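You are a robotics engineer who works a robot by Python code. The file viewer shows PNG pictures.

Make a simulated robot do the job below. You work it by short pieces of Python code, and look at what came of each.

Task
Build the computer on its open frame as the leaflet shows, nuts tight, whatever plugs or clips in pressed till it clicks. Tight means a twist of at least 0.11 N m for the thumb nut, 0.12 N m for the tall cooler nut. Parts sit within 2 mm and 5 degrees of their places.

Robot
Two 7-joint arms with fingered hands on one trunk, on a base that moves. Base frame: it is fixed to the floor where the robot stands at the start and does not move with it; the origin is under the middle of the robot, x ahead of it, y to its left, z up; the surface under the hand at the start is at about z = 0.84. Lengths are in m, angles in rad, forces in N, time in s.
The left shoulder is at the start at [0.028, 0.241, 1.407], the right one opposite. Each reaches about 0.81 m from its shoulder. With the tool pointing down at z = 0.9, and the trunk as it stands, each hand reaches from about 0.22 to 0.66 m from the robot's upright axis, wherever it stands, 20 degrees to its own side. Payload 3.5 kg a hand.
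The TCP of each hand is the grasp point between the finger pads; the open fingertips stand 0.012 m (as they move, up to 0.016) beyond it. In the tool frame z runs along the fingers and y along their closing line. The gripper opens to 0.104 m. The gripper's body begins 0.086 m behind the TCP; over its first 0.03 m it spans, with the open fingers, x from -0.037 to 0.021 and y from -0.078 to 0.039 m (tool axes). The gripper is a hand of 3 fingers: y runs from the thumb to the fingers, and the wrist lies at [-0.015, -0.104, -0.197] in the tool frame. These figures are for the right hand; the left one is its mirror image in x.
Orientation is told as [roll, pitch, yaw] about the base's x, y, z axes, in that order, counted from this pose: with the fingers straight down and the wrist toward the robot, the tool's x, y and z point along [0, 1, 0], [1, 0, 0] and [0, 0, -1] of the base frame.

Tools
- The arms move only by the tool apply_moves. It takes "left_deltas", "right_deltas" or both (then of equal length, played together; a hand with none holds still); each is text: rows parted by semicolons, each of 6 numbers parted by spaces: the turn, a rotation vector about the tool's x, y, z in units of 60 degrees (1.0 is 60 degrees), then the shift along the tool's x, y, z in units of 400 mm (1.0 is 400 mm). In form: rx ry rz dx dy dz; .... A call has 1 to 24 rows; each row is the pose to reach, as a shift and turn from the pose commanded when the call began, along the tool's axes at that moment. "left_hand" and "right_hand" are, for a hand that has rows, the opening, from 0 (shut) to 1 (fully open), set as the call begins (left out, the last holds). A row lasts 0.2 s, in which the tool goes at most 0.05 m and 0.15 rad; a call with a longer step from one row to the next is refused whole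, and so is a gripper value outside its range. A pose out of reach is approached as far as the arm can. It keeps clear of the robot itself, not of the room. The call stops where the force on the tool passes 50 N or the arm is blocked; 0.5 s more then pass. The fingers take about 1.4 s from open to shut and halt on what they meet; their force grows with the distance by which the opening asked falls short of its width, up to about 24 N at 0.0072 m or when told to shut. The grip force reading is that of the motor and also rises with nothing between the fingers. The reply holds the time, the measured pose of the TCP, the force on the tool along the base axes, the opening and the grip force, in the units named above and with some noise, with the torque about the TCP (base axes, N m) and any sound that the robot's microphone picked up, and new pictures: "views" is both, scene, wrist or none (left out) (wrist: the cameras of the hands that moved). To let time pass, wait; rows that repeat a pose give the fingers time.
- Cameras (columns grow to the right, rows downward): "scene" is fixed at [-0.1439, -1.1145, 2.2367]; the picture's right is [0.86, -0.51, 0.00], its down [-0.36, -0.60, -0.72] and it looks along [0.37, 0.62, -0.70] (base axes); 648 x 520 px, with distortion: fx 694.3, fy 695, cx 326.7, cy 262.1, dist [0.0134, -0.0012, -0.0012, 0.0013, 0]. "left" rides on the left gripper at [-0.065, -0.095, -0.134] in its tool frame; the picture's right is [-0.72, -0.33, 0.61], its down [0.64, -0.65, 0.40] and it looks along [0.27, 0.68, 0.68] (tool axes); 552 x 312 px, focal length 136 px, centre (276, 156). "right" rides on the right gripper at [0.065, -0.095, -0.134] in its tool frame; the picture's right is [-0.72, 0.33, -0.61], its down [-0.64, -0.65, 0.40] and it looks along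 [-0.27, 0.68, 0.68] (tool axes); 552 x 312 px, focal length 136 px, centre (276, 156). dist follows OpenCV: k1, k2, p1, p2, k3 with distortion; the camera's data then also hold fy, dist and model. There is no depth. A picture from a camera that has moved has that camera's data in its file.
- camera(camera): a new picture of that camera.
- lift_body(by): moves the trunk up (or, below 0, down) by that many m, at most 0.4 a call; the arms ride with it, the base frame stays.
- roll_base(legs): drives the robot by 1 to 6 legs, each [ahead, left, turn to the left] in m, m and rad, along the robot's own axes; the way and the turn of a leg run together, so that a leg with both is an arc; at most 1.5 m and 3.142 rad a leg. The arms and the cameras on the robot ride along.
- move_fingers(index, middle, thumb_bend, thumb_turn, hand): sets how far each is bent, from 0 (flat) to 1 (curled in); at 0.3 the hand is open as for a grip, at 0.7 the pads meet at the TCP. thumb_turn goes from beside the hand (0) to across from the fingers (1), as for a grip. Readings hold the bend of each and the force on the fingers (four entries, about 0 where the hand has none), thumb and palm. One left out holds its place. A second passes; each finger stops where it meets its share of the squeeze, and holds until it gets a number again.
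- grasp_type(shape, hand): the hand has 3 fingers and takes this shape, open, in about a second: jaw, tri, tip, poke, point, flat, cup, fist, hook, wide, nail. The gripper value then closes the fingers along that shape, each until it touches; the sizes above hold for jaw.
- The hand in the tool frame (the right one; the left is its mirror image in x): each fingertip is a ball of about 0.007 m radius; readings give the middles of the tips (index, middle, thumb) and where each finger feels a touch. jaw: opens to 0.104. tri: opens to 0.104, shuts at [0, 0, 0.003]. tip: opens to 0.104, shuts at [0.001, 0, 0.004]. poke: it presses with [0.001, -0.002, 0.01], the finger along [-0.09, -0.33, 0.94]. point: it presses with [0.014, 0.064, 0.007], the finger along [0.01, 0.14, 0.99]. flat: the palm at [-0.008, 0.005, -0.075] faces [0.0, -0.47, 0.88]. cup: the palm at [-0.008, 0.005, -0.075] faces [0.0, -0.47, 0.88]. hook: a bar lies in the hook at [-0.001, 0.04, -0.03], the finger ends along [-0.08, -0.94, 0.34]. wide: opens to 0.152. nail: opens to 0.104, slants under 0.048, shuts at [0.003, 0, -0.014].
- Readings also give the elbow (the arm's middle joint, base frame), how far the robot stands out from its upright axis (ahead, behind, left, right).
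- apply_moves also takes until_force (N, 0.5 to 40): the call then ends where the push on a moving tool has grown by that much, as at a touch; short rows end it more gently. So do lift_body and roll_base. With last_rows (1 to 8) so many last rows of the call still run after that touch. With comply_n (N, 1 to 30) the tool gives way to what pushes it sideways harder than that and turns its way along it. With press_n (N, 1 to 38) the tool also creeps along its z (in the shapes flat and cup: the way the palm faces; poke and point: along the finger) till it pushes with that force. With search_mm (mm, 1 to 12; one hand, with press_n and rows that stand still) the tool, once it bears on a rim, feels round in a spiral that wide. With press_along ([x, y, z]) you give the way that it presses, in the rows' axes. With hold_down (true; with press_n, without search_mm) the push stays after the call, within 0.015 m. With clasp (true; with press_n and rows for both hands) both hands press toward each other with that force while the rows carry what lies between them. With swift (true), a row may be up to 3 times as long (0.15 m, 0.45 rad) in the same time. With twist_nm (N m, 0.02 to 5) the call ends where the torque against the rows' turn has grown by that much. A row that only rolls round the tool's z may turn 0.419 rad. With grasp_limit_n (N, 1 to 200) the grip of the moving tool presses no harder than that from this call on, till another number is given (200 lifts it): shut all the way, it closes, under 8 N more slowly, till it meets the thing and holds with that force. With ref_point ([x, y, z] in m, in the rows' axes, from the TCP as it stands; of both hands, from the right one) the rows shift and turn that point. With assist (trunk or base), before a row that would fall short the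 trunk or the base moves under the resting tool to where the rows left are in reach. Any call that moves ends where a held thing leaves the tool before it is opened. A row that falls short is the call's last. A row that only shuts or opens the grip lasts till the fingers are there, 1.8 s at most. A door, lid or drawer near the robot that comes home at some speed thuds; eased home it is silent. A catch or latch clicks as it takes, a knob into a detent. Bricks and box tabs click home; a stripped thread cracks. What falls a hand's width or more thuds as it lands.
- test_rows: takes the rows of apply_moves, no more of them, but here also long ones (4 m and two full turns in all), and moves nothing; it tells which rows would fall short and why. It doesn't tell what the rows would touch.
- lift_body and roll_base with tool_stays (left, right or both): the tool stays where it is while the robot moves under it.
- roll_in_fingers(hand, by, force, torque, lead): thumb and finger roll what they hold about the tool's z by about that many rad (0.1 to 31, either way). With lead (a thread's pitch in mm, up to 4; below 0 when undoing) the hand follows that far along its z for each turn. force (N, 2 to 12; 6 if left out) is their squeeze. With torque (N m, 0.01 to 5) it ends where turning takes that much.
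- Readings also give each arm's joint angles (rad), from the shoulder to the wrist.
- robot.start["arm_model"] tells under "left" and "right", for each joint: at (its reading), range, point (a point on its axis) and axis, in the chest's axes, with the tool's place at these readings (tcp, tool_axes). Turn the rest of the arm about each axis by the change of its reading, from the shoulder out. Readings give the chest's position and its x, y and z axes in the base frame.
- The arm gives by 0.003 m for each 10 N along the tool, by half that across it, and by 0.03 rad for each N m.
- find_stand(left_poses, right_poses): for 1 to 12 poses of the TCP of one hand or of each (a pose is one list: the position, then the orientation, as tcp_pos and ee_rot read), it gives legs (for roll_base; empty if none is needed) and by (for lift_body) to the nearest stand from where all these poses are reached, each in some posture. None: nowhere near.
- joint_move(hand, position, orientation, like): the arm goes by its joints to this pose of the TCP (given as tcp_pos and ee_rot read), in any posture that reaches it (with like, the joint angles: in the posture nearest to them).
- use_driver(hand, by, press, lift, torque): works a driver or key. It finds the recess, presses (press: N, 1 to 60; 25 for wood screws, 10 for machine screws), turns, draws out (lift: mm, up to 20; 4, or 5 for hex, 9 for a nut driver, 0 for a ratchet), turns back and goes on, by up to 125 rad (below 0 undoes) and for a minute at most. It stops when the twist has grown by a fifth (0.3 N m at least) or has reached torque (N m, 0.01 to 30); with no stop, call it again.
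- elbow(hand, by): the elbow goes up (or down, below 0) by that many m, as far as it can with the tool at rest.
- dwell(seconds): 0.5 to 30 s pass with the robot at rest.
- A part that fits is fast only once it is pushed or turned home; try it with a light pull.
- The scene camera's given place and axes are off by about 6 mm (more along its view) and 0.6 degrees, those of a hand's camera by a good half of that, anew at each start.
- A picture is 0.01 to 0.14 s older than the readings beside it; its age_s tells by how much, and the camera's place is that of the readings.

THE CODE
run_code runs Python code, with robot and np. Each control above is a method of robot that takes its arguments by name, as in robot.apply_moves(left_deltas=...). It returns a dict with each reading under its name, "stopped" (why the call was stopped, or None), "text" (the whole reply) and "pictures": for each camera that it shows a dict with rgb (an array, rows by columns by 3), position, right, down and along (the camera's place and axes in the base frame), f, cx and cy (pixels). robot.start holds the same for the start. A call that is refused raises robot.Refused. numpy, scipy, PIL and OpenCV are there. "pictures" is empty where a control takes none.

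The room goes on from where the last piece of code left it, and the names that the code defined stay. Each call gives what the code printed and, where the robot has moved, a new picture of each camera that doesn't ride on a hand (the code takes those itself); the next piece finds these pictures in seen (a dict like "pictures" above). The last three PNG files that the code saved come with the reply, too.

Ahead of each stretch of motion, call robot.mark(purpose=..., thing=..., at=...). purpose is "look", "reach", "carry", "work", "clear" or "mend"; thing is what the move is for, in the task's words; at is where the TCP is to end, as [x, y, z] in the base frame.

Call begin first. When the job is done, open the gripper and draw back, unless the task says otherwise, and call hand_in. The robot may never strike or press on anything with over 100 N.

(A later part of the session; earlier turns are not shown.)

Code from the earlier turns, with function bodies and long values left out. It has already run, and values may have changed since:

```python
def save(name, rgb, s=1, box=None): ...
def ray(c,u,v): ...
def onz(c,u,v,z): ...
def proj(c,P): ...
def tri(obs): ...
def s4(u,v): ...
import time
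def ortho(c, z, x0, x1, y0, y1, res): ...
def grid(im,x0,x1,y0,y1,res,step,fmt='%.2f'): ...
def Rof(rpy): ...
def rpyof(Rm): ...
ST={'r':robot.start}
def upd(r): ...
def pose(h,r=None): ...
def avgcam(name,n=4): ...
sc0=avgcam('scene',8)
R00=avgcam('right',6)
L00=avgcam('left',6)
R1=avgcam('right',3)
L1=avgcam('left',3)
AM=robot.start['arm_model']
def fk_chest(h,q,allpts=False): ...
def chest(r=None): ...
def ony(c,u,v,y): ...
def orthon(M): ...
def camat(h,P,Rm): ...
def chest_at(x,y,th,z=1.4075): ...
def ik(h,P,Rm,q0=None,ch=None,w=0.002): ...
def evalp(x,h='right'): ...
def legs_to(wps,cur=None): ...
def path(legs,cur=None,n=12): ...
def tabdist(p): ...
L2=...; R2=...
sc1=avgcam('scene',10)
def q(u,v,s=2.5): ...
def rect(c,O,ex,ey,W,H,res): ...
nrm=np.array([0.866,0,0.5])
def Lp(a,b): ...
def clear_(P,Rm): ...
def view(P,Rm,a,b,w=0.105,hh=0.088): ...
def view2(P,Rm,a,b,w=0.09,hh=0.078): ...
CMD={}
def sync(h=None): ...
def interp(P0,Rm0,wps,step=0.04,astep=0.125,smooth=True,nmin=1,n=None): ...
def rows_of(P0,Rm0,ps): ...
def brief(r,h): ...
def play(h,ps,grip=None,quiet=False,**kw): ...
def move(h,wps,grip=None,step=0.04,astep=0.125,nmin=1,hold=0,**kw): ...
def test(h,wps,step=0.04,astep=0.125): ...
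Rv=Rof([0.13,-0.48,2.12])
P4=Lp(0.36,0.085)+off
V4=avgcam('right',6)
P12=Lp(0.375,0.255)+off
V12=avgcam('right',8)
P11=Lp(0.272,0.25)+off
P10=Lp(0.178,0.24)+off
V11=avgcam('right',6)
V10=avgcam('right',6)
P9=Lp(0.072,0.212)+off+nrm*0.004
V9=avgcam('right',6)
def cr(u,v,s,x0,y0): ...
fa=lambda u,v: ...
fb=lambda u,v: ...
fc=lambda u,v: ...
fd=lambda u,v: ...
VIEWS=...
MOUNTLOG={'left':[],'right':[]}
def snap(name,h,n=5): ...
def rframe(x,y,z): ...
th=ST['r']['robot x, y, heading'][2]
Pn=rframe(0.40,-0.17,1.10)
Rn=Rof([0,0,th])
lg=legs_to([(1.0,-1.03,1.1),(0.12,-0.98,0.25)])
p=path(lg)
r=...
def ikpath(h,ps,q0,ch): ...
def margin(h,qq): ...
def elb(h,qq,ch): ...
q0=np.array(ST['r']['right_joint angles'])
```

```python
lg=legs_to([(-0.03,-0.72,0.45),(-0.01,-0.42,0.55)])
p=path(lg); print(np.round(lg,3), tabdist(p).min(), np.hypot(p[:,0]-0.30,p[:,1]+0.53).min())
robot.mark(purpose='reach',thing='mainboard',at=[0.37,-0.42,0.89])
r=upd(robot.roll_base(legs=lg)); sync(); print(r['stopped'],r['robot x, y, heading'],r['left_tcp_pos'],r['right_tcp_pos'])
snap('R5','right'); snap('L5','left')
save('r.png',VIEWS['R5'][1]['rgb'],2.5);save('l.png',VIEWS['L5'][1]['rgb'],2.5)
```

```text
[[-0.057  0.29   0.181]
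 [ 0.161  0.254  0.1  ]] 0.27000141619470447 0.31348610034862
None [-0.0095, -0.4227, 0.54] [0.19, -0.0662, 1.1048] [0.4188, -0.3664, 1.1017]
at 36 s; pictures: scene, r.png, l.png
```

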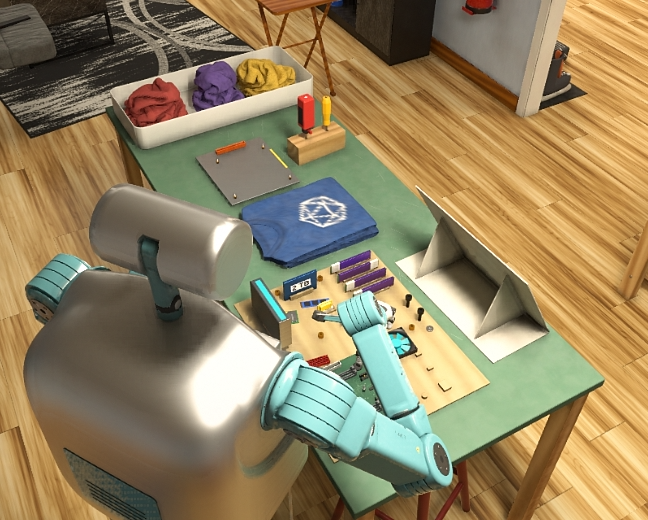

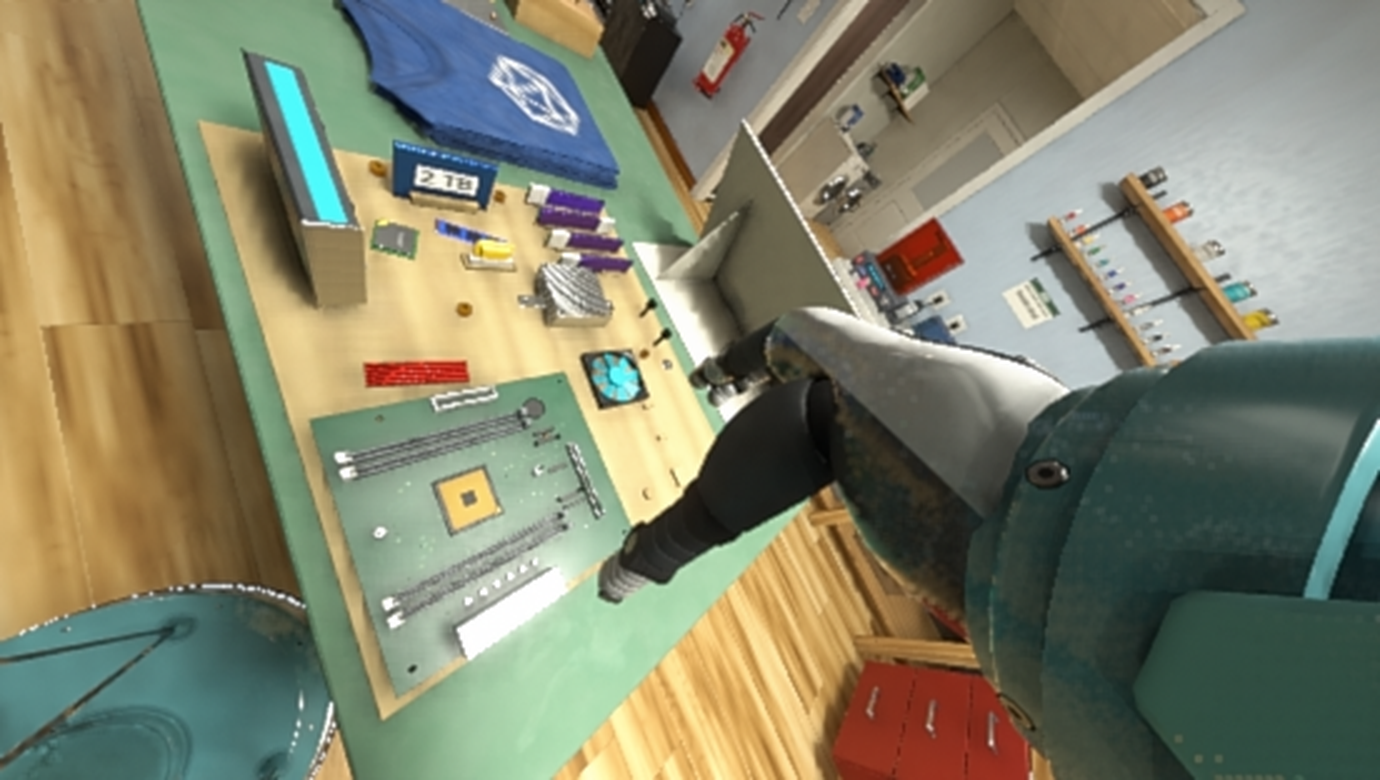

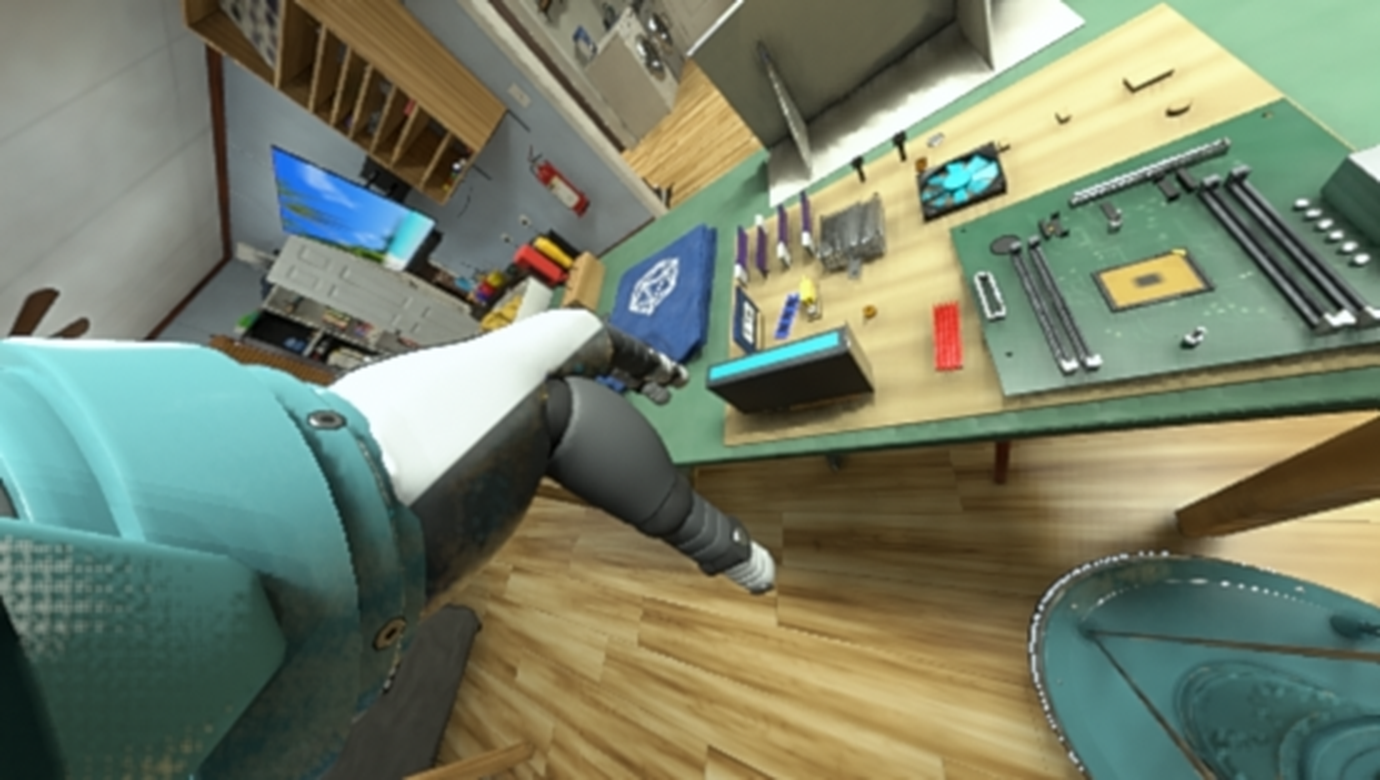

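```python
Ry90=Rof([0,0,np.pi/2])
robot.mark(purpose='reach',thing='mainboard',at=[0.371,-0.423,0.888])
r=move('right',[(np.array([0.371,-0.423,0.95]),Ry90)],grip=0.5)
c=snap('R6','right'); print(r['right_fingertips'],r['right_joint angles'])
save('r.png',c['rgb'],2.5)
for h in MOUNTLOG: print(h,np.mean(MOUNTLOG[h],0),np.std(MOUNTLOG[h],0))
```

```text
t 38.3 stop: None | P [ 0.372  -0.4227  0.9493] rpy [-0.002  0.001  1.57 ] F [-0.1, -0.1, 0.1] T [0.01, 0.01, -0.02] w 0.0511 gf 0.1 [0.0, 0.0, 0.0, 0.0, 0.0, 0.1]
    right joints allow a turn about the tool's z of : [2.094, -3.84]
[[0.0056, 0.0333, 0.0045], [-0.0117, 0.0332, 0.0034], [0.0001, -0.0341, 0.0025]] [0.175, 0.949, -0.723, 2.039, 0.97, -0.826, -0.316]
left [-0.0649 -0.0949 -0.1348 -0.72   -0.3266  0.6122  0.6399 -0.6539  0.4038  0.2684  0.6826  0.6797] [0.0009 0.0006 0.0005 0.0002 0.0006 0.0004 0.0004 0.0006 0.0003 0.0008 0.0003 0.0002]
right [ 0.0648 -0.0953 -0.1335 -0.719   0.3251 -0.6143 -0.6407 -0.6525  0.4047 -0.2692  0.6845  0.6774] [0.0006 0.0005 0.0011 0.0003 0.0007 0.0004 0.0003 0.0007 0.001  0.0002 0.001  0.0009]
at 38 s; pictures: scene, r.png
```

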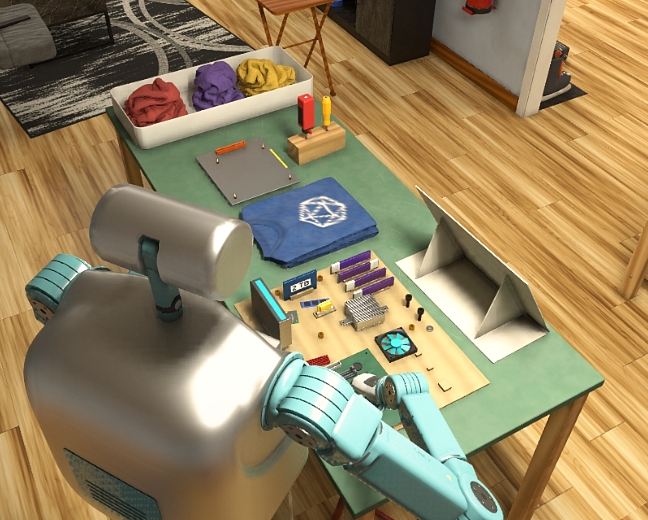

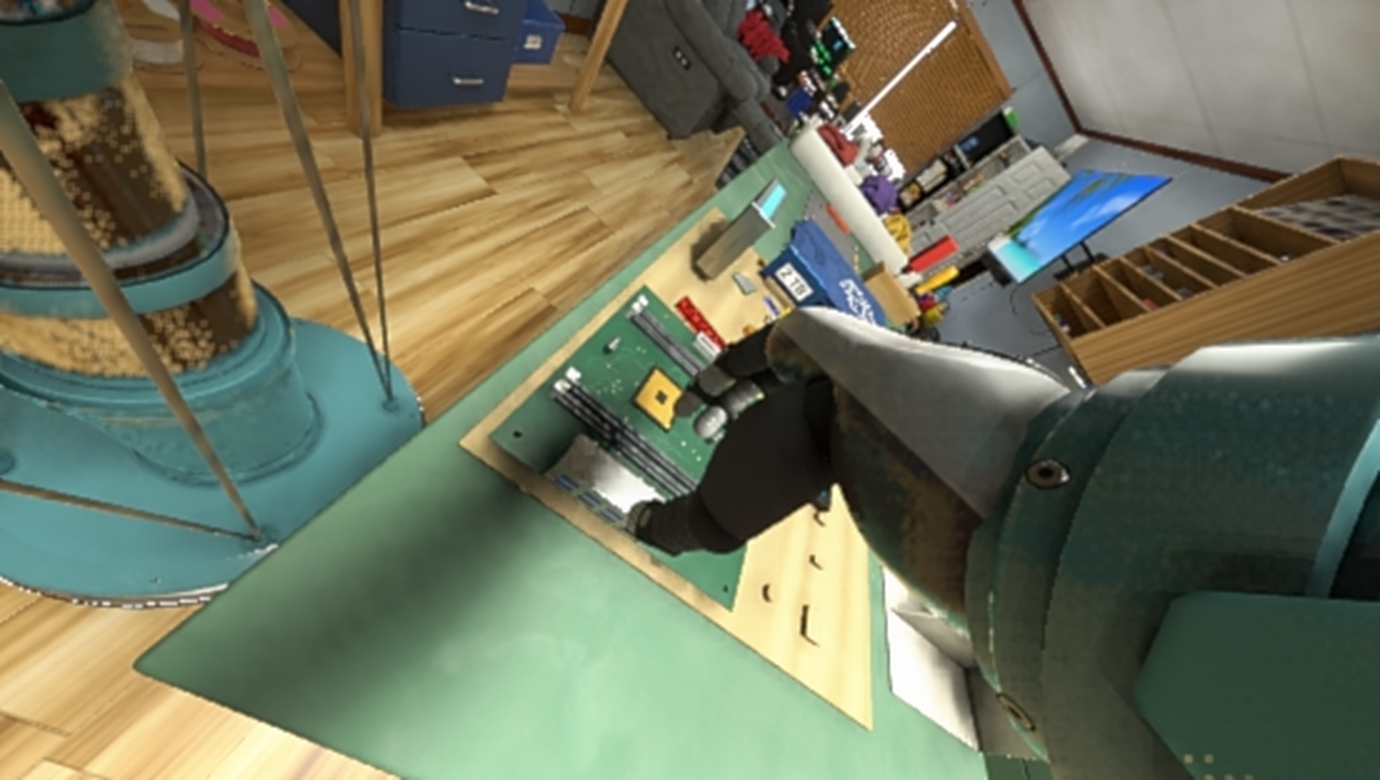

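```python
src=r'''
import numpy as np, cv2
from scipy.spatial.transform import Rotation as Rot
from scipy.optimize import least_squares
from scipy.sparse import lil_matrix
def orthon(M):
    U,_,V=np.linalg.svd(M); return U@V
CAL={k:np.zeros(9) for k in ('left','right','scene')}
CAL['left'][7:]=-0.5; CAL['right'][7:]=-0.5
def corr(h,c,x=None):
    x=CAL[h] if x is None else x
    if 'W0' not in c: c['W0']=orthon(np.array([c['right'],c['down'],c['along']]).T)
    W0=c['W0']; W=W0@Rot.from_rotvec(x[3:6]).as_matrix()
    o=dict(c); o.update(position=np.array(c['position'])+W0@x[:3],right=W[:,0],down=W[:,1],along=W[:,2],f=c['f']+x[6],cx=c['cx']+x[7],cy=c['cy']+x[8],h=h)
    if 'fy' in c: o['fy']=c['fy']+x[6]
    return o
def rays(c,uv):
    uv=np.atleast_2d(uv).astype(float); f=c['f']; fy=c.get('fy',f)
    if c.get('dist') is not None:
        K=np.array([[f,0,c['cx']],[0,fy,c['cy']],[0,0,1]]); xy=cv2.undistortPoints(uv[:,None,:],K,np.array(c['dist']))[:,0]
    else: xy=(uv-[c['cx'],c['cy']])/[f,fy]
    return xy[:,:1]*c['right']+xy[:,1:]*c['down']+c['along']
def onplane(c,uv,n,X):
    d=rays(c,uv); o=np.array(c['position']); return o+d*(((X-o)@n)/(d@n))[:,None]
def handmask(h):
    m=np.zeros((312,552),np.uint8)
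    if h=='scene': return np.zeros((520,648),np.uint8)
    pts=np.array([[232,228],[250,195],[262,160],[268,142],[300,122],[322,118],[400,136],[425,146],[480,132],[551,130],[551,311],[412,311],[385,262],[335,212],[310,222],[272,240],[240,246]])
    cv2.fillPoly(m,[pts],1)
    return m if h=='right' else m[:,::-1].copy()
def gray(c):
    if 'g' not in c: c['g']=np.asarray(c['rgb'],np.float32).mean(2)
    return c['g']
def match(proj,ref,tgt,X,n,hw=5,sr=3,ss=3,minncc=0.85):
    u0=proj(tgt,X)[0]; ui=np.round(u0).astype(int); G=gray(tgt); H,W=G.shape; e=hw+sr+1
    if ui[0]<e or ui[1]<e or ui[0]>=W-e or ui[1]>=H-e: return None
    if MASK[tgt['h']][ui[1]-hw:ui[1]+hw+1,ui[0]-hw:ui[0]+hw+1].any(): return None
    k=(np.arange(-(hw+2)*ss,(hw+2)*ss+1))/ss; U,V=np.meshgrid(k,k)
    uv=proj(ref,onplane(tgt,np.stack([U.ravel()+u0[0],V.ravel()+u0[1]],1),n,X)); Hr,Wr=gray(ref).shape
    if uv.min()<1 or uv[:,0].max()>Wr-2 or uv[:,1].max()>Hr-2: return None
    if MASK[ref['h']][uv[:,1].astype(int),uv[:,0].astype(int)].any(): return None
    T=cv2.remap(gray(ref),uv[:,0].reshape(U.shape).astype(np.float32),uv[:,1].reshape(U.shape).astype(np.float32),cv2.INTER_CUBIC)
    T=cv2.GaussianBlur(T,(0,0),0.8*ss)[2*ss:-2*ss:ss,2*ss:-2*ss:ss]
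    S=cv2.GaussianBlur(G[ui[1]-e:ui[1]+e+1,ui[0]-e:ui[0]+e+1],(0,0),0.65)
    if T.std()<2: return None
    M=cv2.matchTemplate(S[1:-1,1:-1],np.ascontiguousarray(T),cv2.TM_CCOEFF_NORMED); j,i=np.unravel_index(M.argmax(),M.shape)
    if M.max()<0.6: return None
    d=np.array([i-sr,j-sr],float); gy,gx=np.gradient(T); kk=np.arange(-hw,hw+1,dtype=np.float32); U,V=np.meshgrid(kk,kk)
    w=np.exp(-(U**2+V**2)/(2*(hw*0.7)**2)).ravel()**0.5
    from scipy.ndimage import map_coordinates
    for it in range(8):
        I=map_coordinates(S,[V+e+d[1],U+e+d[0]],order=3,mode='nearest').ravel()
        A=np.stack([T.ravel(),np.ones(T.size),U.ravel(),V.ravel(),-gx.ravel(),-gy.ravel()],1)
        s=np.linalg.lstsq(A*w[:,None],I*w,rcond=None)[0]
        if s[0]<0.2: return None
        st=np.clip(s[4:]/s[0],-0.7,0.7); d+=st
        if np.abs(d).max()>sr+0.3: return None
        if np.abs(st).max()<0.01: break
    else: return None
    ncc=np.corrcoef(I,T.ravel())[0,1]
    if ncc<minncc: return None
    res=(A@s-I)*w; sig2=(res**2).mean()+0.5
    C=np.linalg.inv((A*w[:,None]).T@(A*w[:,None]))[4:,4:]*sig2/s[0]**2*6+np.eye(2)*0.06**2
    return ui+d,np.linalg.cholesky(np.linalg.inv(C)).T
MASK={h:handmask(h) for h in ('left','right','scene')}
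'''
open('cal.py','w').write(src); exec(src)
def C(name):
    h,c=VIEWS[name]; gray(c); return corr(h,c)
def resol(c,X,n):
    e1=np.cross(n,[0.3,0.9,0.1]);e1/=np.linalg.norm(e1);e2=np.cross(n,e1); u=proj(c,np.array([X,X+1e-3*e1,X+1e-3*e2]))
    return np.linalg.svd(np.stack([u[1]-u[0],u[2]-u[0]]),compute_uv=False)
def tracks_for(names,n,X0,inside,maxn=60,sr=3,refs=None):
    cs={k:C(k) for k in names}; out=[]
    for k in (refs or names):
        c=cs[k]; H,W=gray(c).shape; U,V=np.meshgrid(np.arange(W),np.arange(H)); uv=np.stack([U.ravel(),V.ravel()],1)
        P=onplane(c,uv,n,X0); ok=inside(P,c)&((P-c['position'])@c['along']>0.01)
        m=(ok.reshape(H,W)&(cv2.dilate(MASK[c['h']],np.ones((13,13)))==0)).astype(np.uint8)
        pts=cv2.goodFeaturesToTrack(cv2.GaussianBlur(gray(c),(0,0),1.0),maxn,0.003,8,mask=m,blockSize=5)
        if pts is None: continue
        for u in pts[:,0]:
            X=onplane(c,u,n,X0)[0]; r0=resol(c,X,n); ob=[(k,u.astype(float),np.eye(2)/0.1)]
            for k2,c2 in cs.items():
                if k2==k or (X-c2['position'])@c2['along']<0.02 or not inside(X[None],c2)[0]: continue
                r2=resol(c2,X,n)
                if r2.prod()>r0.prod()*1.3 or r2[1]>r0[1]*1.6 or r2.prod()<r0.prod()/9 or r2[0]/r2[1]>3.5: continue
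                mm=match(proj,c,c2,X,n,sr=sr)
                if mm: ob.append((k2,mm[0],mm[1]))
            if len(ob)>=2: out.append((X,n,ob))
    return out
ez=np.array([0,0,1.])
def floor_in(P,c):
    o=c['position']; t=(o[2]-0.845)/o[2]; Q=o+(P-o)*t; t2=(o[2]-0.72)/o[2]; Q2=o+(P-o)*t2
    hid=lambda Q:(Q[:,0]>0.23)&(Q[:,0]<1.0)&(Q[:,1]>-0.6)&(Q[:,1]<1.3)
    return (P[:,0]>-0.9)&(P[:,0]<2.0)&(P[:,1]>-1.6)&(P[:,1]<1.2)&~hid(Q)&~hid(Q2)
def box(x0,x1,y0,y1): return lambda P,c=None:(P[:,0]>x0)&(P[:,0]<x1)&(P[:,1]>y0)&(P[:,1]<y1)
t0=time.time()
room=['R00','L00','R1','L1','R2','L2','R3','R4','L4','R5','L5','R6','S']
def all_tracks(sr=3):
    T={}
    T['floor']=tracks_for(room,ez,np.zeros(3),floor_in,50,sr)
    tb=['R00','L00','R1','L1','L4','R5','L5','R6','S']
    T['board']=tracks_for(tb,ez,np.array([0,0,0.878]),box(0.29,0.51,-0.44,-0.22),40,sr)
    T['tray']=tracks_for(tb,ez,np.array([0,0,0.860]),lambda P,c:box(0.27,0.74,-0.46,0.1)(P)&~box(0.28,0.52,-0.45,-0.21)(P),40,sr)
    T['shirt']=tracks_for(['R00','L00','L1','R2','V4','R5','L5','S'],ez,np.array([0,0,0.878]),box(0.55,0.72,0.2,0.4),15,sr)
    T['leaf']=tracks_for(['R2','L2','V4','V12','V11','V10','V9','R3'],nrm,Lp(0.2,0.15),lambda P,c:(P[:,1]>-0.40)&(P[:,1]<0.005)&(P[:,2]>0.862)&(P[:,2]<1.095),40,sr)
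    return T
TR=all_tracks(4); print({k:(len(v),sum(len(t[2]) for t in v)) for k,v in TR.items()},time.time()-t0)
```

```text
{'floor': (132, 308), 'board': (104, 272), 'tray': (161, 430), 'shirt': (46, 193), 'leaf': (198, 586)} 16.10799789428711
at 38 s; pictures: none, as the robot has not moved
```

```python
def flatten(tracks):
    vi=[];pi=[];uv=[];Ls=[]
    for i,(X,n,ob) in enumerate(tracks):
        for k,u,Lm in ob: vi.append(k);pi.append(i);uv.append(u);Ls.append(Lm)
    return np.array(vi),np.array(pi),np.array(uv),np.array(Ls),np.array([t[0] for t in tracks]),np.array([t[1] for t in tracks])
def ba(tracks,hs=('right','left','scene'),iters=12,verbose=True,sig_f=0.3,sig_c=0.3,psig=0.02):
    vi,pi,uv,Ls,X0,N=flatten(tracks); names=sorted(set(vi)); idx={k:np.where(vi==k)[0] for k in names}
    X=X0.copy(); cal={h:CAL[h].copy() for h in CAL}; npar=9*len(hs)
    prior=np.concatenate([np.r_[[0.004]*3,[0.006]*3,sig_f,sig_c,sig_c] if h!='scene' else np.r_[[0.008]*3,[0.01]*3,0.3,0.5,0.5] for h in hs])
    mean=np.concatenate([np.r_[np.zeros(7),-0.5,-0.5] if h!='scene' else np.zeros(9) for h in hs])
    def res(cal,X):
        r=np.zeros((len(vi),2))
        for k in names:
            h,c=VIEWS[k]; r[idx[k]]=proj(corr(h,c,cal[h]),X[pi[idx[k]]])-uv[idx[k]]
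        return np.einsum('nij,nj->ni',Ls,r),r
    for it in range(iters):
        r,raw=res(cal,X); e=np.linalg.norm(r,axis=1); cc=[30,20,10,6,4,3][it] if it<6 else 2.0
        w=1/np.sqrt(1+(e/cc)**2) if it>0 else np.ones(len(e))
        Jx=np.stack([(res(cal,X+1e-5*np.eye(3)[j])[0]-r)/1e-5 for j in range(3)],2)*w[:,None,None]
        Jc=np.zeros((len(vi),2,npar))
        for a,h in enumerate(hs):
            for j in range(9):
                c2={k:v.copy() for k,v in cal.items()}; d=1e-5 if j<6 else 1e-2; c2[h][j]+=d; Jc[:,:,9*a+j]=(res(c2,X)[0]-r)/d
        Jc*=w[:,None,None]; rw=r*w[:,None]
        Hxx=np.einsum('ni,nj->nij',N,N)/psig**2+np.eye(3)*1e-2; gx=N*(np.sum((X-X0)*N,1)/psig**2)[:,None]; Hxc=np.zeros((len(X),3,npar))
        np.add.at(Hxx,pi,np.einsum('nki,nkj->nij',Jx,Jx)); np.add.at(gx,pi,np.einsum('nki,nk->ni',Jx,rw)); np.add.at(Hxc,pi,np.einsum('nki,nkj->nij',Jx,Jc))
        cur=np.concatenate([cal[h] for h in hs]); Hcc=np.einsum('nki,nkj->ij',Jc,Jc)+np.diag(1/prior**2); gc=np.einsum('nki,nk->i',Jc,rw)+(cur-mean)/prior**2
        Hi=np.linalg.inv(Hxx); S=Hcc-np.einsum('pia,pij,pjb->ab',Hxc,Hi,Hxc,optimize=True); g=gc-np.einsum('pia,pij,pj->a',Hxc,Hi,gx,optimize=True)
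        dc=-np.linalg.solve(S,g) if it>0 else np.zeros(npar); dX=-np.einsum('pij,pj->pi',Hi,gx+Hxc@dc); X+=dX
        for a,h in enumerate(hs): cal[h]+=dc[9*a:9*a+9]
    r,raw=res(cal,X); e=np.linalg.norm(r,axis=1); sd=np.sqrt(np.diag(np.linalg.inv(S)))
    if verbose:
        print('median chi',np.median(e).round(2),'median px',np.median(np.linalg.norm(raw,axis=1)).round(3),'outl',(e>5).mean().round(3))
        for a,h in enumerate(hs): print(h,'mm',(cal[h][:3]*1e3).round(2),'mrad',(cal[h][3:6]*1e3).round(2),'f,c',cal[h][6:].round(2),'| sd',(sd[9*a:9*a+6]*1e3).round(2),sd[9*a+6:9*a+9].round(2))
        print({str(k):(len(idx[k]),float(np.median(e[idx[k]]).round(1))) for k in names})
    return cal,X
def run_ba(TR,**kw):
    al=sum(TR.values(),[]); cal,X=ba(al,**kw); i=0
    for k,v in TR.items():
        if len(v):
            d=np.array([X[i+j]@v[j][1] for j in range(len(v))]); print(k,np.percentile(d,[10,25,50,75,90]).round(4)); i+=len(v)
    return cal
cal=run_ba(TR); CAL.update(cal)
TR=all_tracks(3); print({k:(len(v),sum(len(t[2]) for t in v)) for k,v in TR.items()})
cal=run_ba(TR); CAL.update(cal)
```

```text
median chi 0.86 median px 0.096 outl 0.053
right mm [3.43 1.64 1.81] mrad [ 4.55  1.65 -8.83] f,c [-0.57 -0.25 -0.26] | sd [0.14 0.17 0.16 0.24 0.24 0.14] [0.05 0.05 0.04]
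left mm [ 1.56 -0.53 -3.38] mrad [-0.06 -4.75  4.13] f,c [-0.49 -0.16 -0.51] | sd [0.21 0.17 0.23 0.3  0.28 0.14] [0.07 0.06 0.07]
scene mm [-4.42  6.8  11.7 ] mrad [  0.64   3.43 -13.32] f,c [-0.07 -1.02 -0.32] | sd [0.67 0.97 1.07 0.81 0.73 0.36] [0.29 0.47 0.48]
{'L00': (49, 0.6), 'L1': (151, 0.8), 'L2': (144, 0.7), 'L4': (61, 1.1), 'L5': (113, 1.1), 'R00': (65, 2.3), 'R1': (104, 0.6), 'R2': (214, 1.0), 'R3': (169, 1.0), 'R4': (34, 0.6), 'R5': (199, 0.9), 'R6': (47, 0.6), 'S': (183, 0.7), 'V10': (62, 0.9), 'V11': (52, 0.7), 'V12': (15, 0.2), 'V4': (40, 0.8), 'V9': (87, 0.6)}
floor [0.0007 0.0037 0.0066 0.0133 0.021 ]
board [0.8583 0.8607 0.8642 0.8726 0.8869]
tray [0.8478 0.8511 0.8559 0.8624 0.8748]
shirt [0.8717 0.8723 0.8737 0.8747 0.876 ]
leaf [1.2509 1.2522 1.2538 1.2554 1.256 ]
{'floor': (129, 298), 'board': (97, 247), 'tray': (162, 432), 'shirt': (47, 204), 'leaf': (214, 633)}
median chi 0.88 median px 0.103 outl 0.05
right mm [3.13 1.48 2.34] mrad [ 2.89  0.92 -8.13] f,c [-0.69 -0.52 -0.1 ] | sd [0.15 0.17 0.17 0.18 0.24 0.14] [0.05 0.05 0.04]
left mm [ 1.34 -0.3  -2.55] mrad [ 0.61 -4.51  4.81] f,c [-0.78 -0.15 -0.44] | sd [0.21 0.17 0.24 0.3  0.26 0.12] [0.07 0.05 0.07]
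scene mm [-3.69  5.26 11.1 ] mrad [ -0.03   3.65 -11.89] f,c [-0.19 -0.86 -0.29] | sd [0.49 0.76 1.01 0.73 0.67 0.25] [0.29 0.47 0.48]
{'L00': (40, 0.6), 'L1': (165, 0.8), 'L2': (142, 0.7), 'L4': (74, 1.2), 'L5': (95, 1.0), 'R00': (50, 1.6), 'R1': (109, 0.6), 'R2': (213, 1.0), 'R3': (164, 1.3), 'R4': (33, 0.6), 'R5': (190, 0.7), 'R6': (48, 0.6), 'S': (190, 0.7), 'V10': (63, 1.0), 'V11': (62, 1.1), 'V12': (22, 0.5), 'V4': (67, 0.8), 'V9': (87, 0.5)}
floor [0.001  0.0041 0.0076 0.014  0.0207]
board [0.8578 0.8607 0.864  0.8718 0.8872]
tray [0.848  0.8524 0.8564 0.8642 0.8753]
shirt [0.8712 0.8726 0.874  0.8747 0.876 ]
leaf [1.2509 1.2518 1.2536 1.255  1.2558]
at 38 s; pictures: none, as the robot has not moved
```

```python
DV={}
def corrv(k,x=None,d=None):
    h,c=VIEWS[k]; gray(c); x=(CAL[h] if x is None else x).copy(); d=DV.get(k,np.zeros(6)) if d is None else d; x[:6]+=d; return corr(h,c,x)
def C(name): return corrv(name)
def ba2(tracks,hs=('right','left','scene'),iters=10,verbose=True,sig_f=0.05,sig_c=0.3,psig=0.02,sv=(0.0003,0.0006),floorn=0,fixcal=False):
    vi,pi,uv,Ls,X0,N=flatten(tracks); names=[str(k) for k in sorted(set(vi))]; idx={k:np.where(vi==k)[0] for k in names}
    X=X0.copy(); cal={h:CAL[h].copy() for h in CAL}; nc=9*len(hs); npar=nc+6*len(names); dv={k:DV.get(k,np.zeros(6)).copy() for k in names}
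    prior=np.concatenate([np.r_[[0.004]*3,[0.006]*3,sig_f,sig_c,sig_c] if h!='scene' else np.r_[[0.008]*3,[0.01]*3,0.05,0.5,0.5] for h in hs]+[np.r_[[sv[0]]*3,[sv[1]]*3]*(1 if VIEWS[k][0]!='scene' else 1e-3) for k in names])
    mean=np.concatenate([np.r_[np.zeros(7),-0.5,-0.5] if h!='scene' else np.zeros(9) for h in hs]+[np.zeros(6)]*len(names))
    if fixcal: mean[:nc]=np.concatenate([cal[h] for h in hs]); prior[:nc]*=1e-3
    ps=np.full(len(X),psig); ps[:floorn]=0.003
    def rk(k,x,d,X): return np.einsum('nij,nj->ni',Ls[idx[k]],proj(corrv(k,x,d),X[pi[idx[k]]])-uv[idx[k]])
    def res(X):
        r=np.zeros((len(vi),2))
        for k in names: r[idx[k]]=rk(k,cal[VIEWS[k][0]],dv[k],X)
        return r
    for it in range(iters):
        r=res(X); e=np.linalg.norm(r,axis=1); cc=[30,10,6,4,3][it] if it<5 else 2.0
        w=1/np.sqrt(1+(e/cc)**2) if it>0 else np.ones(len(e))
        Jx=np.stack([(res(X+1e-5*np.eye(3)[j])-r)/1e-5 for j in range(3)],2)*w[:,None,None]
        Jc=np.zeros((len(vi),2,npar))
        for b,k in enumerate(names):
            h=VIEWS[k][0]
            for j in range(9):
                x=cal[h].copy(); d=1e-5 if j<6 else 1e-2; x[j]+=d; J=(rk(k,x,dv[k],X)-r[idx[k]])/d
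                if h in hs: Jc[idx[k],:,9*hs.index(h)+j]=J
                if j<6: Jc[idx[k],:,nc+6*b+j]=J
        Jc*=w[:,None,None]; rw=r*w[:,None]
        Hxx=np.einsum('ni,nj->nij',N,N)/ps[:,None,None]**2+np.eye(3)*1e-2; gx=N*(np.sum((X-X0)*N,1)/ps**2)[:,None]; Hxc=np.zeros((len(X),3,npar))
        np.add.at(Hxx,pi,np.einsum('nki,nkj->nij',Jx,Jx)); np.add.at(gx,pi,np.einsum('nki,nk->ni',Jx,rw)); np.add.at(Hxc,pi,np.einsum('nki,nkj->nij',Jx,Jc))
        J2=Jc.reshape(-1,npar); cur=np.concatenate([cal[h] for h in hs]+[dv[k] for k in names]); Hcc=J2.T@J2+np.diag(1/prior**2); gc=J2.T@rw.ravel()+(cur-mean)/prior**2
        Hi=np.linalg.inv(Hxx); Y=Hi@Hxc; S=Hcc-Hxc.reshape(-1,npar).T@Y.reshape(-1,npar); g=gc-Y.reshape(-1,npar).T@gx.ravel()
        dc=-np.linalg.solve(S,g) if it>0 else np.zeros(npar); X+=-np.einsum('pij,pj->pi',Hi,gx+Hxc@dc)
        for a,h in enumerate(hs): cal[h]+=dc[9*a:9*a+9]
        for b,k in enumerate(names): dv[k]+=dc[nc+6*b:nc+6*b+6]
    e=np.linalg.norm(res(X),axis=1); sd=np.sqrt(np.diag(np.linalg.inv(S)))
    if verbose:
        print('median chi',np.median(e).round(3),'outl',(e>5).mean().round(3))
        for a,h in enumerate(hs): print(h,'mm',(cal[h][:3]*1e3).round(2),'mrad',(cal[h][3:6]*1e3).round(2),'f,c',cal[h][6:].round(2),'| sd',(sd[9*a:9*a+6]*1e3).round(2),sd[9*a+6:9*a+9].round(2))
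        if verbose>1:
            for k in names: print(k,len(idx[k]),np.median(e[idx[k]]).round(2),(VIEWS[k][1]['W0']@dv[k][:3]*1e3).round(2),(VIEWS[k][1]['W0']@dv[k][3:]*1e3).round(2))
    return cal,dv,X,np.sqrt(Hi[:,2,2])
al=sum(TR.values(),[])
cal,dv,X,sz=ba2(al,verbose=2,sv=(0.001,0.002),floorn=len(TR['floor']),sig_f=0.5)
i0=len(TR['floor']); Xb=X[i0:i0+len(TR['board'])]; sb=sz[i0:i0+len(TR['board'])]
print(np.percentile(X[:i0,2],[10,50,90]))
print(Xb[sb<0.0006][np.argsort(Xb[sb<0.0006][:,1])].round(4))
```

```text
median chi 0.512 outl 0.015
right mm [ 4.24 -0.76 -1.46] mrad [ 0.85  1.01 -8.31] f,c [ 0.11 -0.3  -0.49] | sd [0.69 0.56 0.73 1.04 0.88 0.87] [0.08 0.08 0.08]
left mm [-2.3  -0.54 -6.77] mrad [ 0.3  -2.62  5.67] f,c [ 0.25 -0.54 -0.53] | sd [0.77 0.75 0.91 1.13 1.11 1.16] [0.11 0.1  0.11]
scene mm [-4.39 -0.44  6.94] mrad [-2.72  5.01 -9.97] f,c [-0.   -0.32 -0.25] | sd [1.36 1.16 1.75 0.86 0.98 0.87] [0.05 0.46 0.48]
L00 40 0.76 [-0.94  0.02 -0.72] [ 1.55 -1.77  1.97]
L1 165 0.54 [ 0.08 -0.35  0.28] [-0.26  1.71 -0.21]
L2 142 0.49 [-0.08  0.14  0.  ] [-1.13  0.06  0.64]
L4 74 0.71 [-0.84  0.   -0.04] [-1.06 -0.35 -0.29]
L5 95 0.64 [0.96 0.64 0.86] [ 0.42 -0.18 -2.43]
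R00 50 0.72 [0.11 0.15 0.1 ] [-0.48  0.46 -0.69]
R1 109 0.48 [ 0.05 -0.2  -0.02] [-1.96  0.88 -0.56]
R2 213 0.49 [-0.18 -0.91  0.28] [0.53 0.93 1.45]
R3 164 0.46 [ 0.12 -0.69  0.3 ] [-0.91  0.39  1.63]
R4 33 0.36 [0.39 0.02 0.22] [ 0.58  0.2  -0.95]
R5 190 0.63 [ 0.6  -0.05  0.44] [ 1.12  0.33 -0.49]
R6 48 0.34 [-0.9  -1.32  0.25] [-0.26  0.76 -1.31]
S 190 0.63 [-0.  0. -0.] [-0. -0.  0.]
V10 63 0.43 [-0.37  1.01 -0.12] [ 0.31  0.18 -0.47]
V11 62 0.37 [ 0.29  0.67 -0.32] [ 0.94 -0.49 -0.57]
V12 22 0.28 [ 0.46  0.4  -0.58] [ 0.15 -0.52 -0.53]
V4 67 0.4 [0.57 0.63 0.43] [-1.63 -1.04  1.64]
V9 87 0.44 [-0.54 -0.25 -0.2 ] [ 1.27 -0.17  0.55]
[-0.0007  0.0001  0.0012]
[[ 0.3376 -0.436   0.8898]
 [ 0.338  -0.4347  0.8899]
 [ 0.4086 -0.4339  0.8917]
 [ 0.3054 -0.3823  0.8752]
 [ 0.306  -0.3685  0.8755]
 [ 0.3956 -0.3419  0.8616]
 [ 0.3774 -0.3275  0.8631]
 [ 0.3758 -0.3235  0.863 ]
 [ 0.3759 -0.3222  0.8629]
 [ 0.3726 -0.3172  0.8632]
 [ 0.3897 -0.3057  0.8635]
 [ 0.363  -0.3041  0.8644]
 [ 0.3932 -0.3026  0.8636]
 [ 0.3088 -0.2601  0.8756]
 [ 0.4246 -0.2331  0.8712]]
at 38 s; pictures: none, as the robot has not moved
```

```python
cal,dv,X,sz=ba2(al,verbose=1,sv=(0.0006,0.0012),floorn=len(TR['floor']),sig_f=0.05,sig_c=0.1); CAL.update(cal); DV.update(dv)
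c=snap('L6','left'); c5=VIEWS['L5'][1]
for cc in (c5,c): print(cc['position'],cc['right'],cc['along'],cc['reading']['left_tcp_pos'],cc['reading']['left_ee_rot'],cc['reading']['left_joint angles'])
print(ST['r']['chest position'],ST['r']['chest axes'],ST['r']['robot x, y, heading'])
g1,g2=gray(c5),gray(c)
for (x0,y0) in [(300,10),(400,180),(130,30),(300,230)]:
    a=g1[y0:y0+64,x0:x0+64];b=g2[y0:y0+64,x0:x0+64]
    wm=np.eye(2,3,dtype=np.float32); print(cv2.findTransformECC(a,b,wm,cv2.MOTION_TRANSLATION)[1][:,2])
save('l.png',c['rgb'],2.5)
```

```text
median chi 0.514 outl 0.016
right mm [ 3.63 -0.54 -0.72] mrad [ 1.54  0.71 -8.64] f,c [-0.   -0.41 -0.5 ] | sd [0.52 0.43 0.51 0.71 0.59 0.6 ] [0.04 0.06 0.06]
left mm [-1.75 -0.14 -5.54] mrad [ 0.28 -2.76  5.26] f,c [ 0.04 -0.46 -0.51] | sd [0.57 0.52 0.61 0.73 0.73 0.76] [0.04 0.06 0.07]
scene mm [-3.91  0.27  7.31] mrad [ -2.46   4.48 -10.58] f,c [-0.   -0.39 -0.24] | sd [0.96 0.97 1.31 0.78 0.8  0.64] [0.05 0.46 0.48]
[ 0.1418 -0.1698  1.2393] [ 0.0902 -0.7853 -0.6124] [ 0.4469  0.5815 -0.6798] [0.19, -0.0662, 1.1048] [0.001, 0.0, 0.541] [0.136, 0.286, -0.234, 2.508, 0.124, -1.913, 0.391]
[ 0.1419 -0.17    1.2394] [ 0.0902 -0.7849 -0.613 ] [ 0.4468  0.582  -0.6794] [0.1901, -0.0663, 1.105] [0.001, 0.0, 0.541] [0.136, 0.286, -0.234, 2.508, 0.124, -1.913, 0.391]
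[-0.0009, -0.4167, 1.3856] [[0.8569, 0.5147, -0.0287], [-0.5149, 0.8573, 0.0001], [0.0246, 0.0147, 0.9996]] [-0.0095, -0.4223, 0.54]
[0.0216 0.0144]
[ 0.6422 -0.4216]
[0.1232 0.0828]
[-0.1442 -0.2905]
at 38 s; pictures: l.png
```

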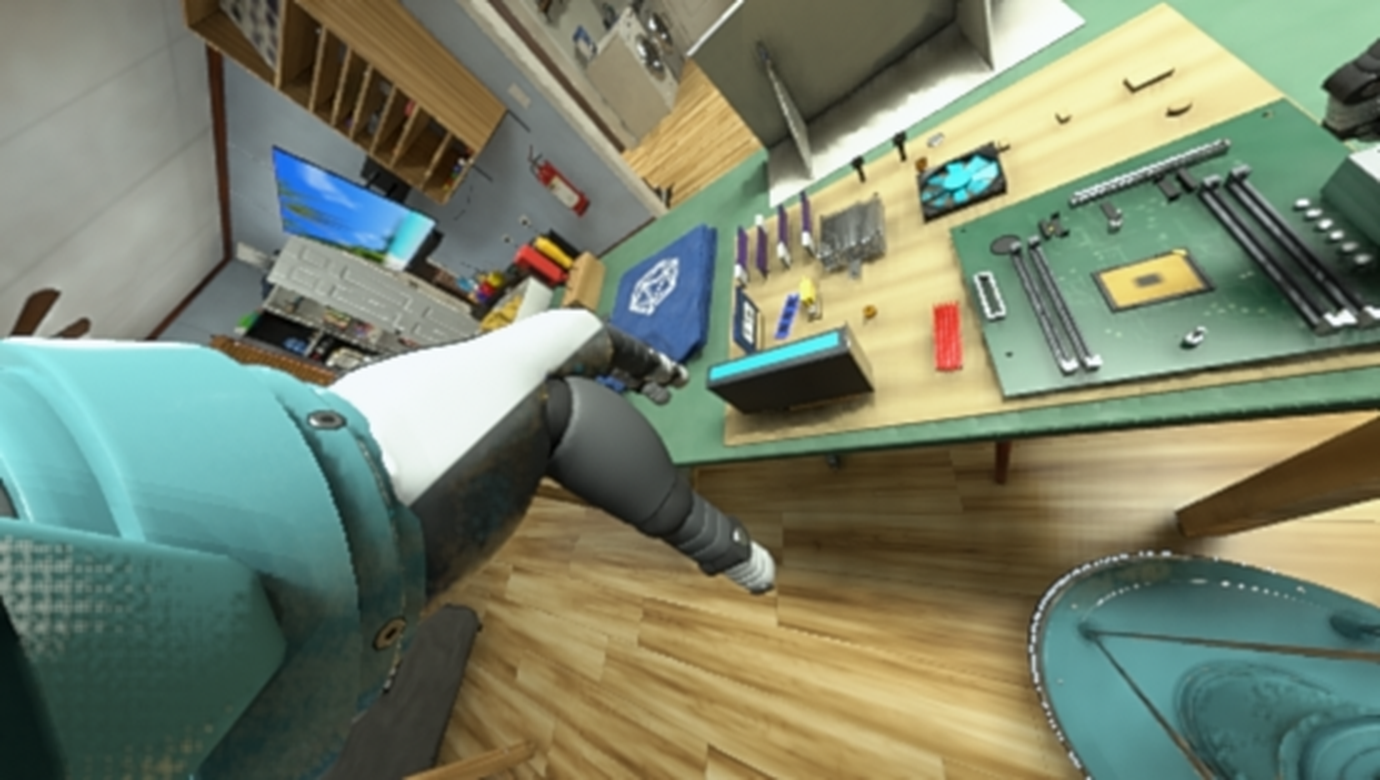

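```python
mt={'right':np.array([0.065,-0.095,-0.134]),'left':np.array([-0.065,-0.095,-0.134])}
mR={h:orthon(np.mean(MOUNTLOG[h],0)[3:].reshape(3,3).T) for h in mt}
def tcp_of(h,c):
    gray(c); corr(h,c); Rm=c['W0']@mR[h].T; return np.array(c['position'])-Rm@mt[h],Rm
rd={'R00':([0.4251,-0.1052,1.1603],[0,0.001,0]),'R1':([0.26,-0.6144,1.1613],[-0.001,0,-0.448]),'V4':([0.9345,0.0537,1.0318],[0.129,-0.477,2.121]),'V12':([1.0172,0.0694,0.8855],[0.129,-0.48,2.122]),'V11':([1.013,-0.0363,0.8896],[0.129,-0.481,2.118]),'V10':([1.0092,-0.1286,0.8968],[0.129,-0.481,2.119]),'V9':([0.9989,-0.2353,0.9241],[0.13,-0.481,2.118]),'L00':([0.3565,0.2044,1.1054],[-0.002,-0.001,0.001]),'L1':([0.3307,-0.306,1.1059],[0,0,-0.448])}
cm={'V4':(P4,Rv),'V12':(P12,Rv),'V11':(P11,Rv),'V10':(P10,Rv),'V9':(P9,Rv),'R3':(Pn,Rn),'R6':CMD['right']}
for k,(h,c) in VIEWS.items():
    if 'reading' in c: rd[k]=(c['reading'][h+'_tcp_pos'],c['reading'][h+'_ee_rot'])
    if k in rd:
        P,Rm=tcp_of(h,c); d=DV.get(k,np.zeros(6)); rv=lambda A:(Rot.from_matrix(A@Rm.T).as_rotvec()*1e3).round(1)
        print(k.ljust(4),'read-cam',((rd[k][0]-P)*1e3).round(1),rv(Rof(rd[k][1])),'fit-cam',(c['W0']@d[:3]*1e3).round(1),(c['W0']@d[3:]*1e3).round(1),*(('cmd-cam',((cm[k][0]-P)*1e3).round(1),rv(cm[k][1])) if k in cm else ()))
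```

```text
R00  read-cam [-0.1  0.2  0.1] [-1.   0.4 -0.7] fit-cam [-0.1  0.1 -0.1] [-0.1  0.4 -0.7]
L00  read-cam [ 0.4  1.6 -0.8] [-1.1  0.3  2. ] fit-cam [-0.7  0.3 -0.6] [ 1.  -1.   1.1]
R1   read-cam [-0.9  0.5  0.1] [-3.7 -0.1 -0.5] fit-cam [ 0.1 -0.2 -0.2] [-1.7  0.7 -0.7]
L1   read-cam [-2.   0.6 -0.6] [0.2 2.2 1.1] fit-cam [-0.  -0.3  0.2] [0.1 1.4 0. ]
V4   read-cam [0.8 1.3 0.2] [1.6 0.1 1. ] fit-cam [0.6 0.3 0.4] [-1.1 -0.7  1.2] cmd-cam [-2.2  0.4  0.8] [3.7 2.4 0.5]
V12  read-cam [ 0.9  0.5 -0.5] [ 2.3  1.4 -1.8] fit-cam [ 0.5  0.3 -0.4] [ 0.1 -0.4 -0.3] cmd-cam [ 0.2 -1.1 -0.8] [ 1.9  2.1 -3.4]
V11  read-cam [ 0.1  0.4 -0.7] [ 2.9  1.2 -2.4] fit-cam [ 0.4  0.6 -0.2] [ 0.6 -0.2 -0.3] cmd-cam [ 1.1  1.5 -0.9] [1.6 1.4 0. ]
V10  read-cam [-0.2  1.  -1. ] [ 1.1  1.5 -0.9] fit-cam [-0.2  0.9 -0. ] [ 0.   0.1 -0.4] cmd-cam [-0.4  0.4  0.3] [-0.2  1.7  0.5]
V9   read-cam [-1.  -1.1 -0. ] [ 0.9  0.3 -0.4] fit-cam [-0.4 -0.3 -0.2] [ 0.9 -0.3  0.6] cmd-cam [-1.5 -1.   0.2] [ 0.  -0.2  1.6]
R3   read-cam [-1.  -0.1 -0.5] [0.9 0.8 0.3] fit-cam [-0.1 -0.6  0.2] [-0.7  0.2  1.4] cmd-cam [-0.2 -0.4 -0.3] [-0.3 -6.3 -2.7]
L3   read-cam [-0.4  0.6 -0.3] [-0.1 -0.3  0.5] fit-cam [0. 0. 0.] [0. 0. 0.]
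R4   read-cam [ 0.1  0.9 -0.5] [ 0.5 -0.1 -0.6] fit-cam [0.2 0.1 0.1] [ 0.6 -0.2 -0.9]
L4   read-cam [-0.8  0.8 -1.6] [-0.4 -0.3 -1.3] fit-cam [-0.5  0.  -0.1] [-0.9 -0.4 -0. ]
R5   read-cam [1.2 0.  2.2] [ 0.3 -0.7  0.4] fit-cam [0.6 0.1 0.3] [ 1.   0.2 -0.5]
L5   read-cam [ 0.2 -1.  -0.5] [0.7 0.2 0.4] fit-cam [0.8 0.4 0.6] [ 0.3 -0.6 -1.9]
R6   read-cam [ 0.  -0.7  0.8] [-2.2 -0.3 -0.2] fit-cam [-0.5 -1.2  0.2] [-0.6  0.5 -0.9] cmd-cam [-1.  -1.   1.5] [-1.2  1.7  0.6]
L6   read-cam [ 0.3 -1.  -0.5] [-0.1  0.   0.4] fit-cam [0. 0. 0.] [0. 0. 0.]
at 38 s; pictures: none, as the robot has not moved
```

```python
def fuse(h,c,pos,rpy):
    if 'fused' in c: return
    P,Rm=tcp_of(h,c); c['raw']=(P,Rm); P2=(P+np.array(pos))/2; R2_=orthon(Rm+Rof(rpy)); W=R2_@mR[h]
    c.update(position=P2+R2_@mt[h],right=W[:,0],down=W[:,1],along=W[:,2],W0=W,fused=True)
for k in rd: fuse(VIEWS[k][0],VIEWS[k][1],*rd[k])
def snap(name,h='right',n=5):
    c=avgcam(h,n); VIEWS[name]=(h,c); DV.pop(name,None)
    if h!='scene':
        c['reading']={k:v for k,v in ST['r'].items() if k.startswith(h)}; fuse(h,c,c['reading'][h+'_tcp_pos'],c['reading'][h+'_ee_rot'])
    return c
def toolpose(k):
    h,c=VIEWS[k]; d=DV.get(k,np.zeros(6)); W=c['W0']@Rot.from_rotvec(d[3:]).as_matrix(); Rm=W@mR[h].T
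    return np.array(c['position'])+c['W0']@d[:3]-Rm@mt[h],Rm
DV.clear()
cal,dv,X,sz=ba2(al,verbose=2,sv=(0.0005,0.001),floorn=len(TR['floor']),sig_f=0.05,sig_c=0.1); CAL.update(cal); DV.update(dv)
def orth(k,z,x0,x1,y0,y1,res,step=0.01,gain=1.0):
    c=C(k); im=rect(c,np.array([x1,y1,z]),np.array([0,-1.,0]),np.array([-1.,0,0]),y1-y0,x1-x0,res)
    im=np.clip(im*gain,0,255).astype(np.uint8)
    if step:
        for x in np.arange(np.ceil(x0/step)*step,x1,step):
            r=int(round((x1-x)/res)); cv2.line(im,(0,r),(8,r),(255,0,255),1); cv2.putText(im,'%.2f'%x,(10,r+4),0,0.35,(255,255,0),1)
            for y in np.arange(np.ceil(y0/step)*step,y1,step): cv2.circle(im,(int(round((y1-y)/res)),r),1,(255,0,255),-1)
        for i,y in enumerate(np.arange(np.ceil(y0/step)*step,y1,step)):
            r=int(round((y1-y)/res)); cv2.line(im,(r,0),(r,8),(255,0,255),1); cv2.putText(im,'%.2f'%y,(r-14,20+10*(i%2)),0,0.35,(255,255,0),1)
    cv2.putText(im,k,(im.shape[1]-60,im.shape[0]-8),0,0.6,(255,255,255),2)
    return im
def tile(ims,nc=2):
    H=max(i.shape[0] for i in ims);W=max(i.shape[1] for i in ims); nr=-(-len(ims)//nc); o=np.zeros((H*nr,W*nc,3),np.uint8)
    for j,i in enumerate(ims): o[(j//nc)*H:(j//nc)*H+i.shape[0],(j%nc)*W:(j%nc)*W+i.shape[1]]=i
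    return o
save('a.png',tile([orth(k,0.861,0.28,0.52,-0.45,-0.21,0.00033,0.02) for k in ('R1','R5','L5','S')]))
```

```text
median chi 0.517 outl 0.015
right mm [ 3.33 -0.61 -0.43] mrad [ 1.16  0.36 -8.09] f,c [-0.01 -0.42 -0.52] | sd [0.47 0.39 0.46 0.63 0.52 0.53] [0.04 0.05 0.06]
left mm [-2.21 -0.19 -5.25] mrad [ 0.67 -2.62  5.88] f,c [ 0.04 -0.49 -0.49] | sd [0.52 0.46 0.54 0.64 0.63 0.65] [0.04 0.06 0.07]
scene mm [-4.09 -0.2   7.42] mrad [ -2.64   4.51 -10.06] f,c [-0.   -0.43 -0.28] | sd [0.86 0.92 1.19 0.76 0.75 0.58] [0.05 0.46 0.48]
L00 40 0.68 [-0.84 -0.   -0.43] [ 0.83 -0.4   0.15]
L1 165 0.56 [ 0.31 -0.3   0.14] [-0.1   0.52 -0.26]
L2 142 0.51 [-0.09  0.16 -0.4 ] [-0.85  0.09  0.67]
L4 74 0.69 [-0.58 -0.11  0.15] [-0.92 -0.16  0.73]
L5 95 0.67 [0.62 0.54 0.62] [ 0.24 -0.62 -1.38]
R00 50 0.72 [0.06 0.15 0.04] [-0.09  0.09 -0.39]
R1 109 0.49 [ 0.24 -0.31 -0.04] [-0.39  0.63 -0.53]
R2 213 0.51 [-0.48 -0.62  0.21] [1.06 0.96 1.17]
R3 164 0.46 [ 0.25 -0.32  0.49] [-0.79  0.03  1.18]
R4 33 0.34 [0.09 0.02 0.18] [ 0.11 -0.24 -0.74]
R5 190 0.6 [ 0.14  0.24 -0.38] [ 0.65  0.44 -0.59]
R6 48 0.35 [-0.3  -0.67  0.1 ] [ 0.27  0.67 -0.61]
S 190 0.64 [-0.  0. -0.] [-0. -0.  0.]
V10 63 0.43 [-0.18  0.48  0.17] [ 0.15 -0.09 -0.35]
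V11 62 0.38 [ 0.4   0.51 -0.07] [ 0.36 -0.39 -0.17]
V12 22 0.29 [ 0.2   0.21 -0.44] [-0.01 -0.33 -0.2 ]
V4 67 0.36 [ 0.26 -0.16  0.23] [-1.34 -0.53  0.44]
V9 87 0.43 [-0.02  0.18 -0.33] [ 0.99 -0.48  0.33]
at 38 s; pictures: a.png
```

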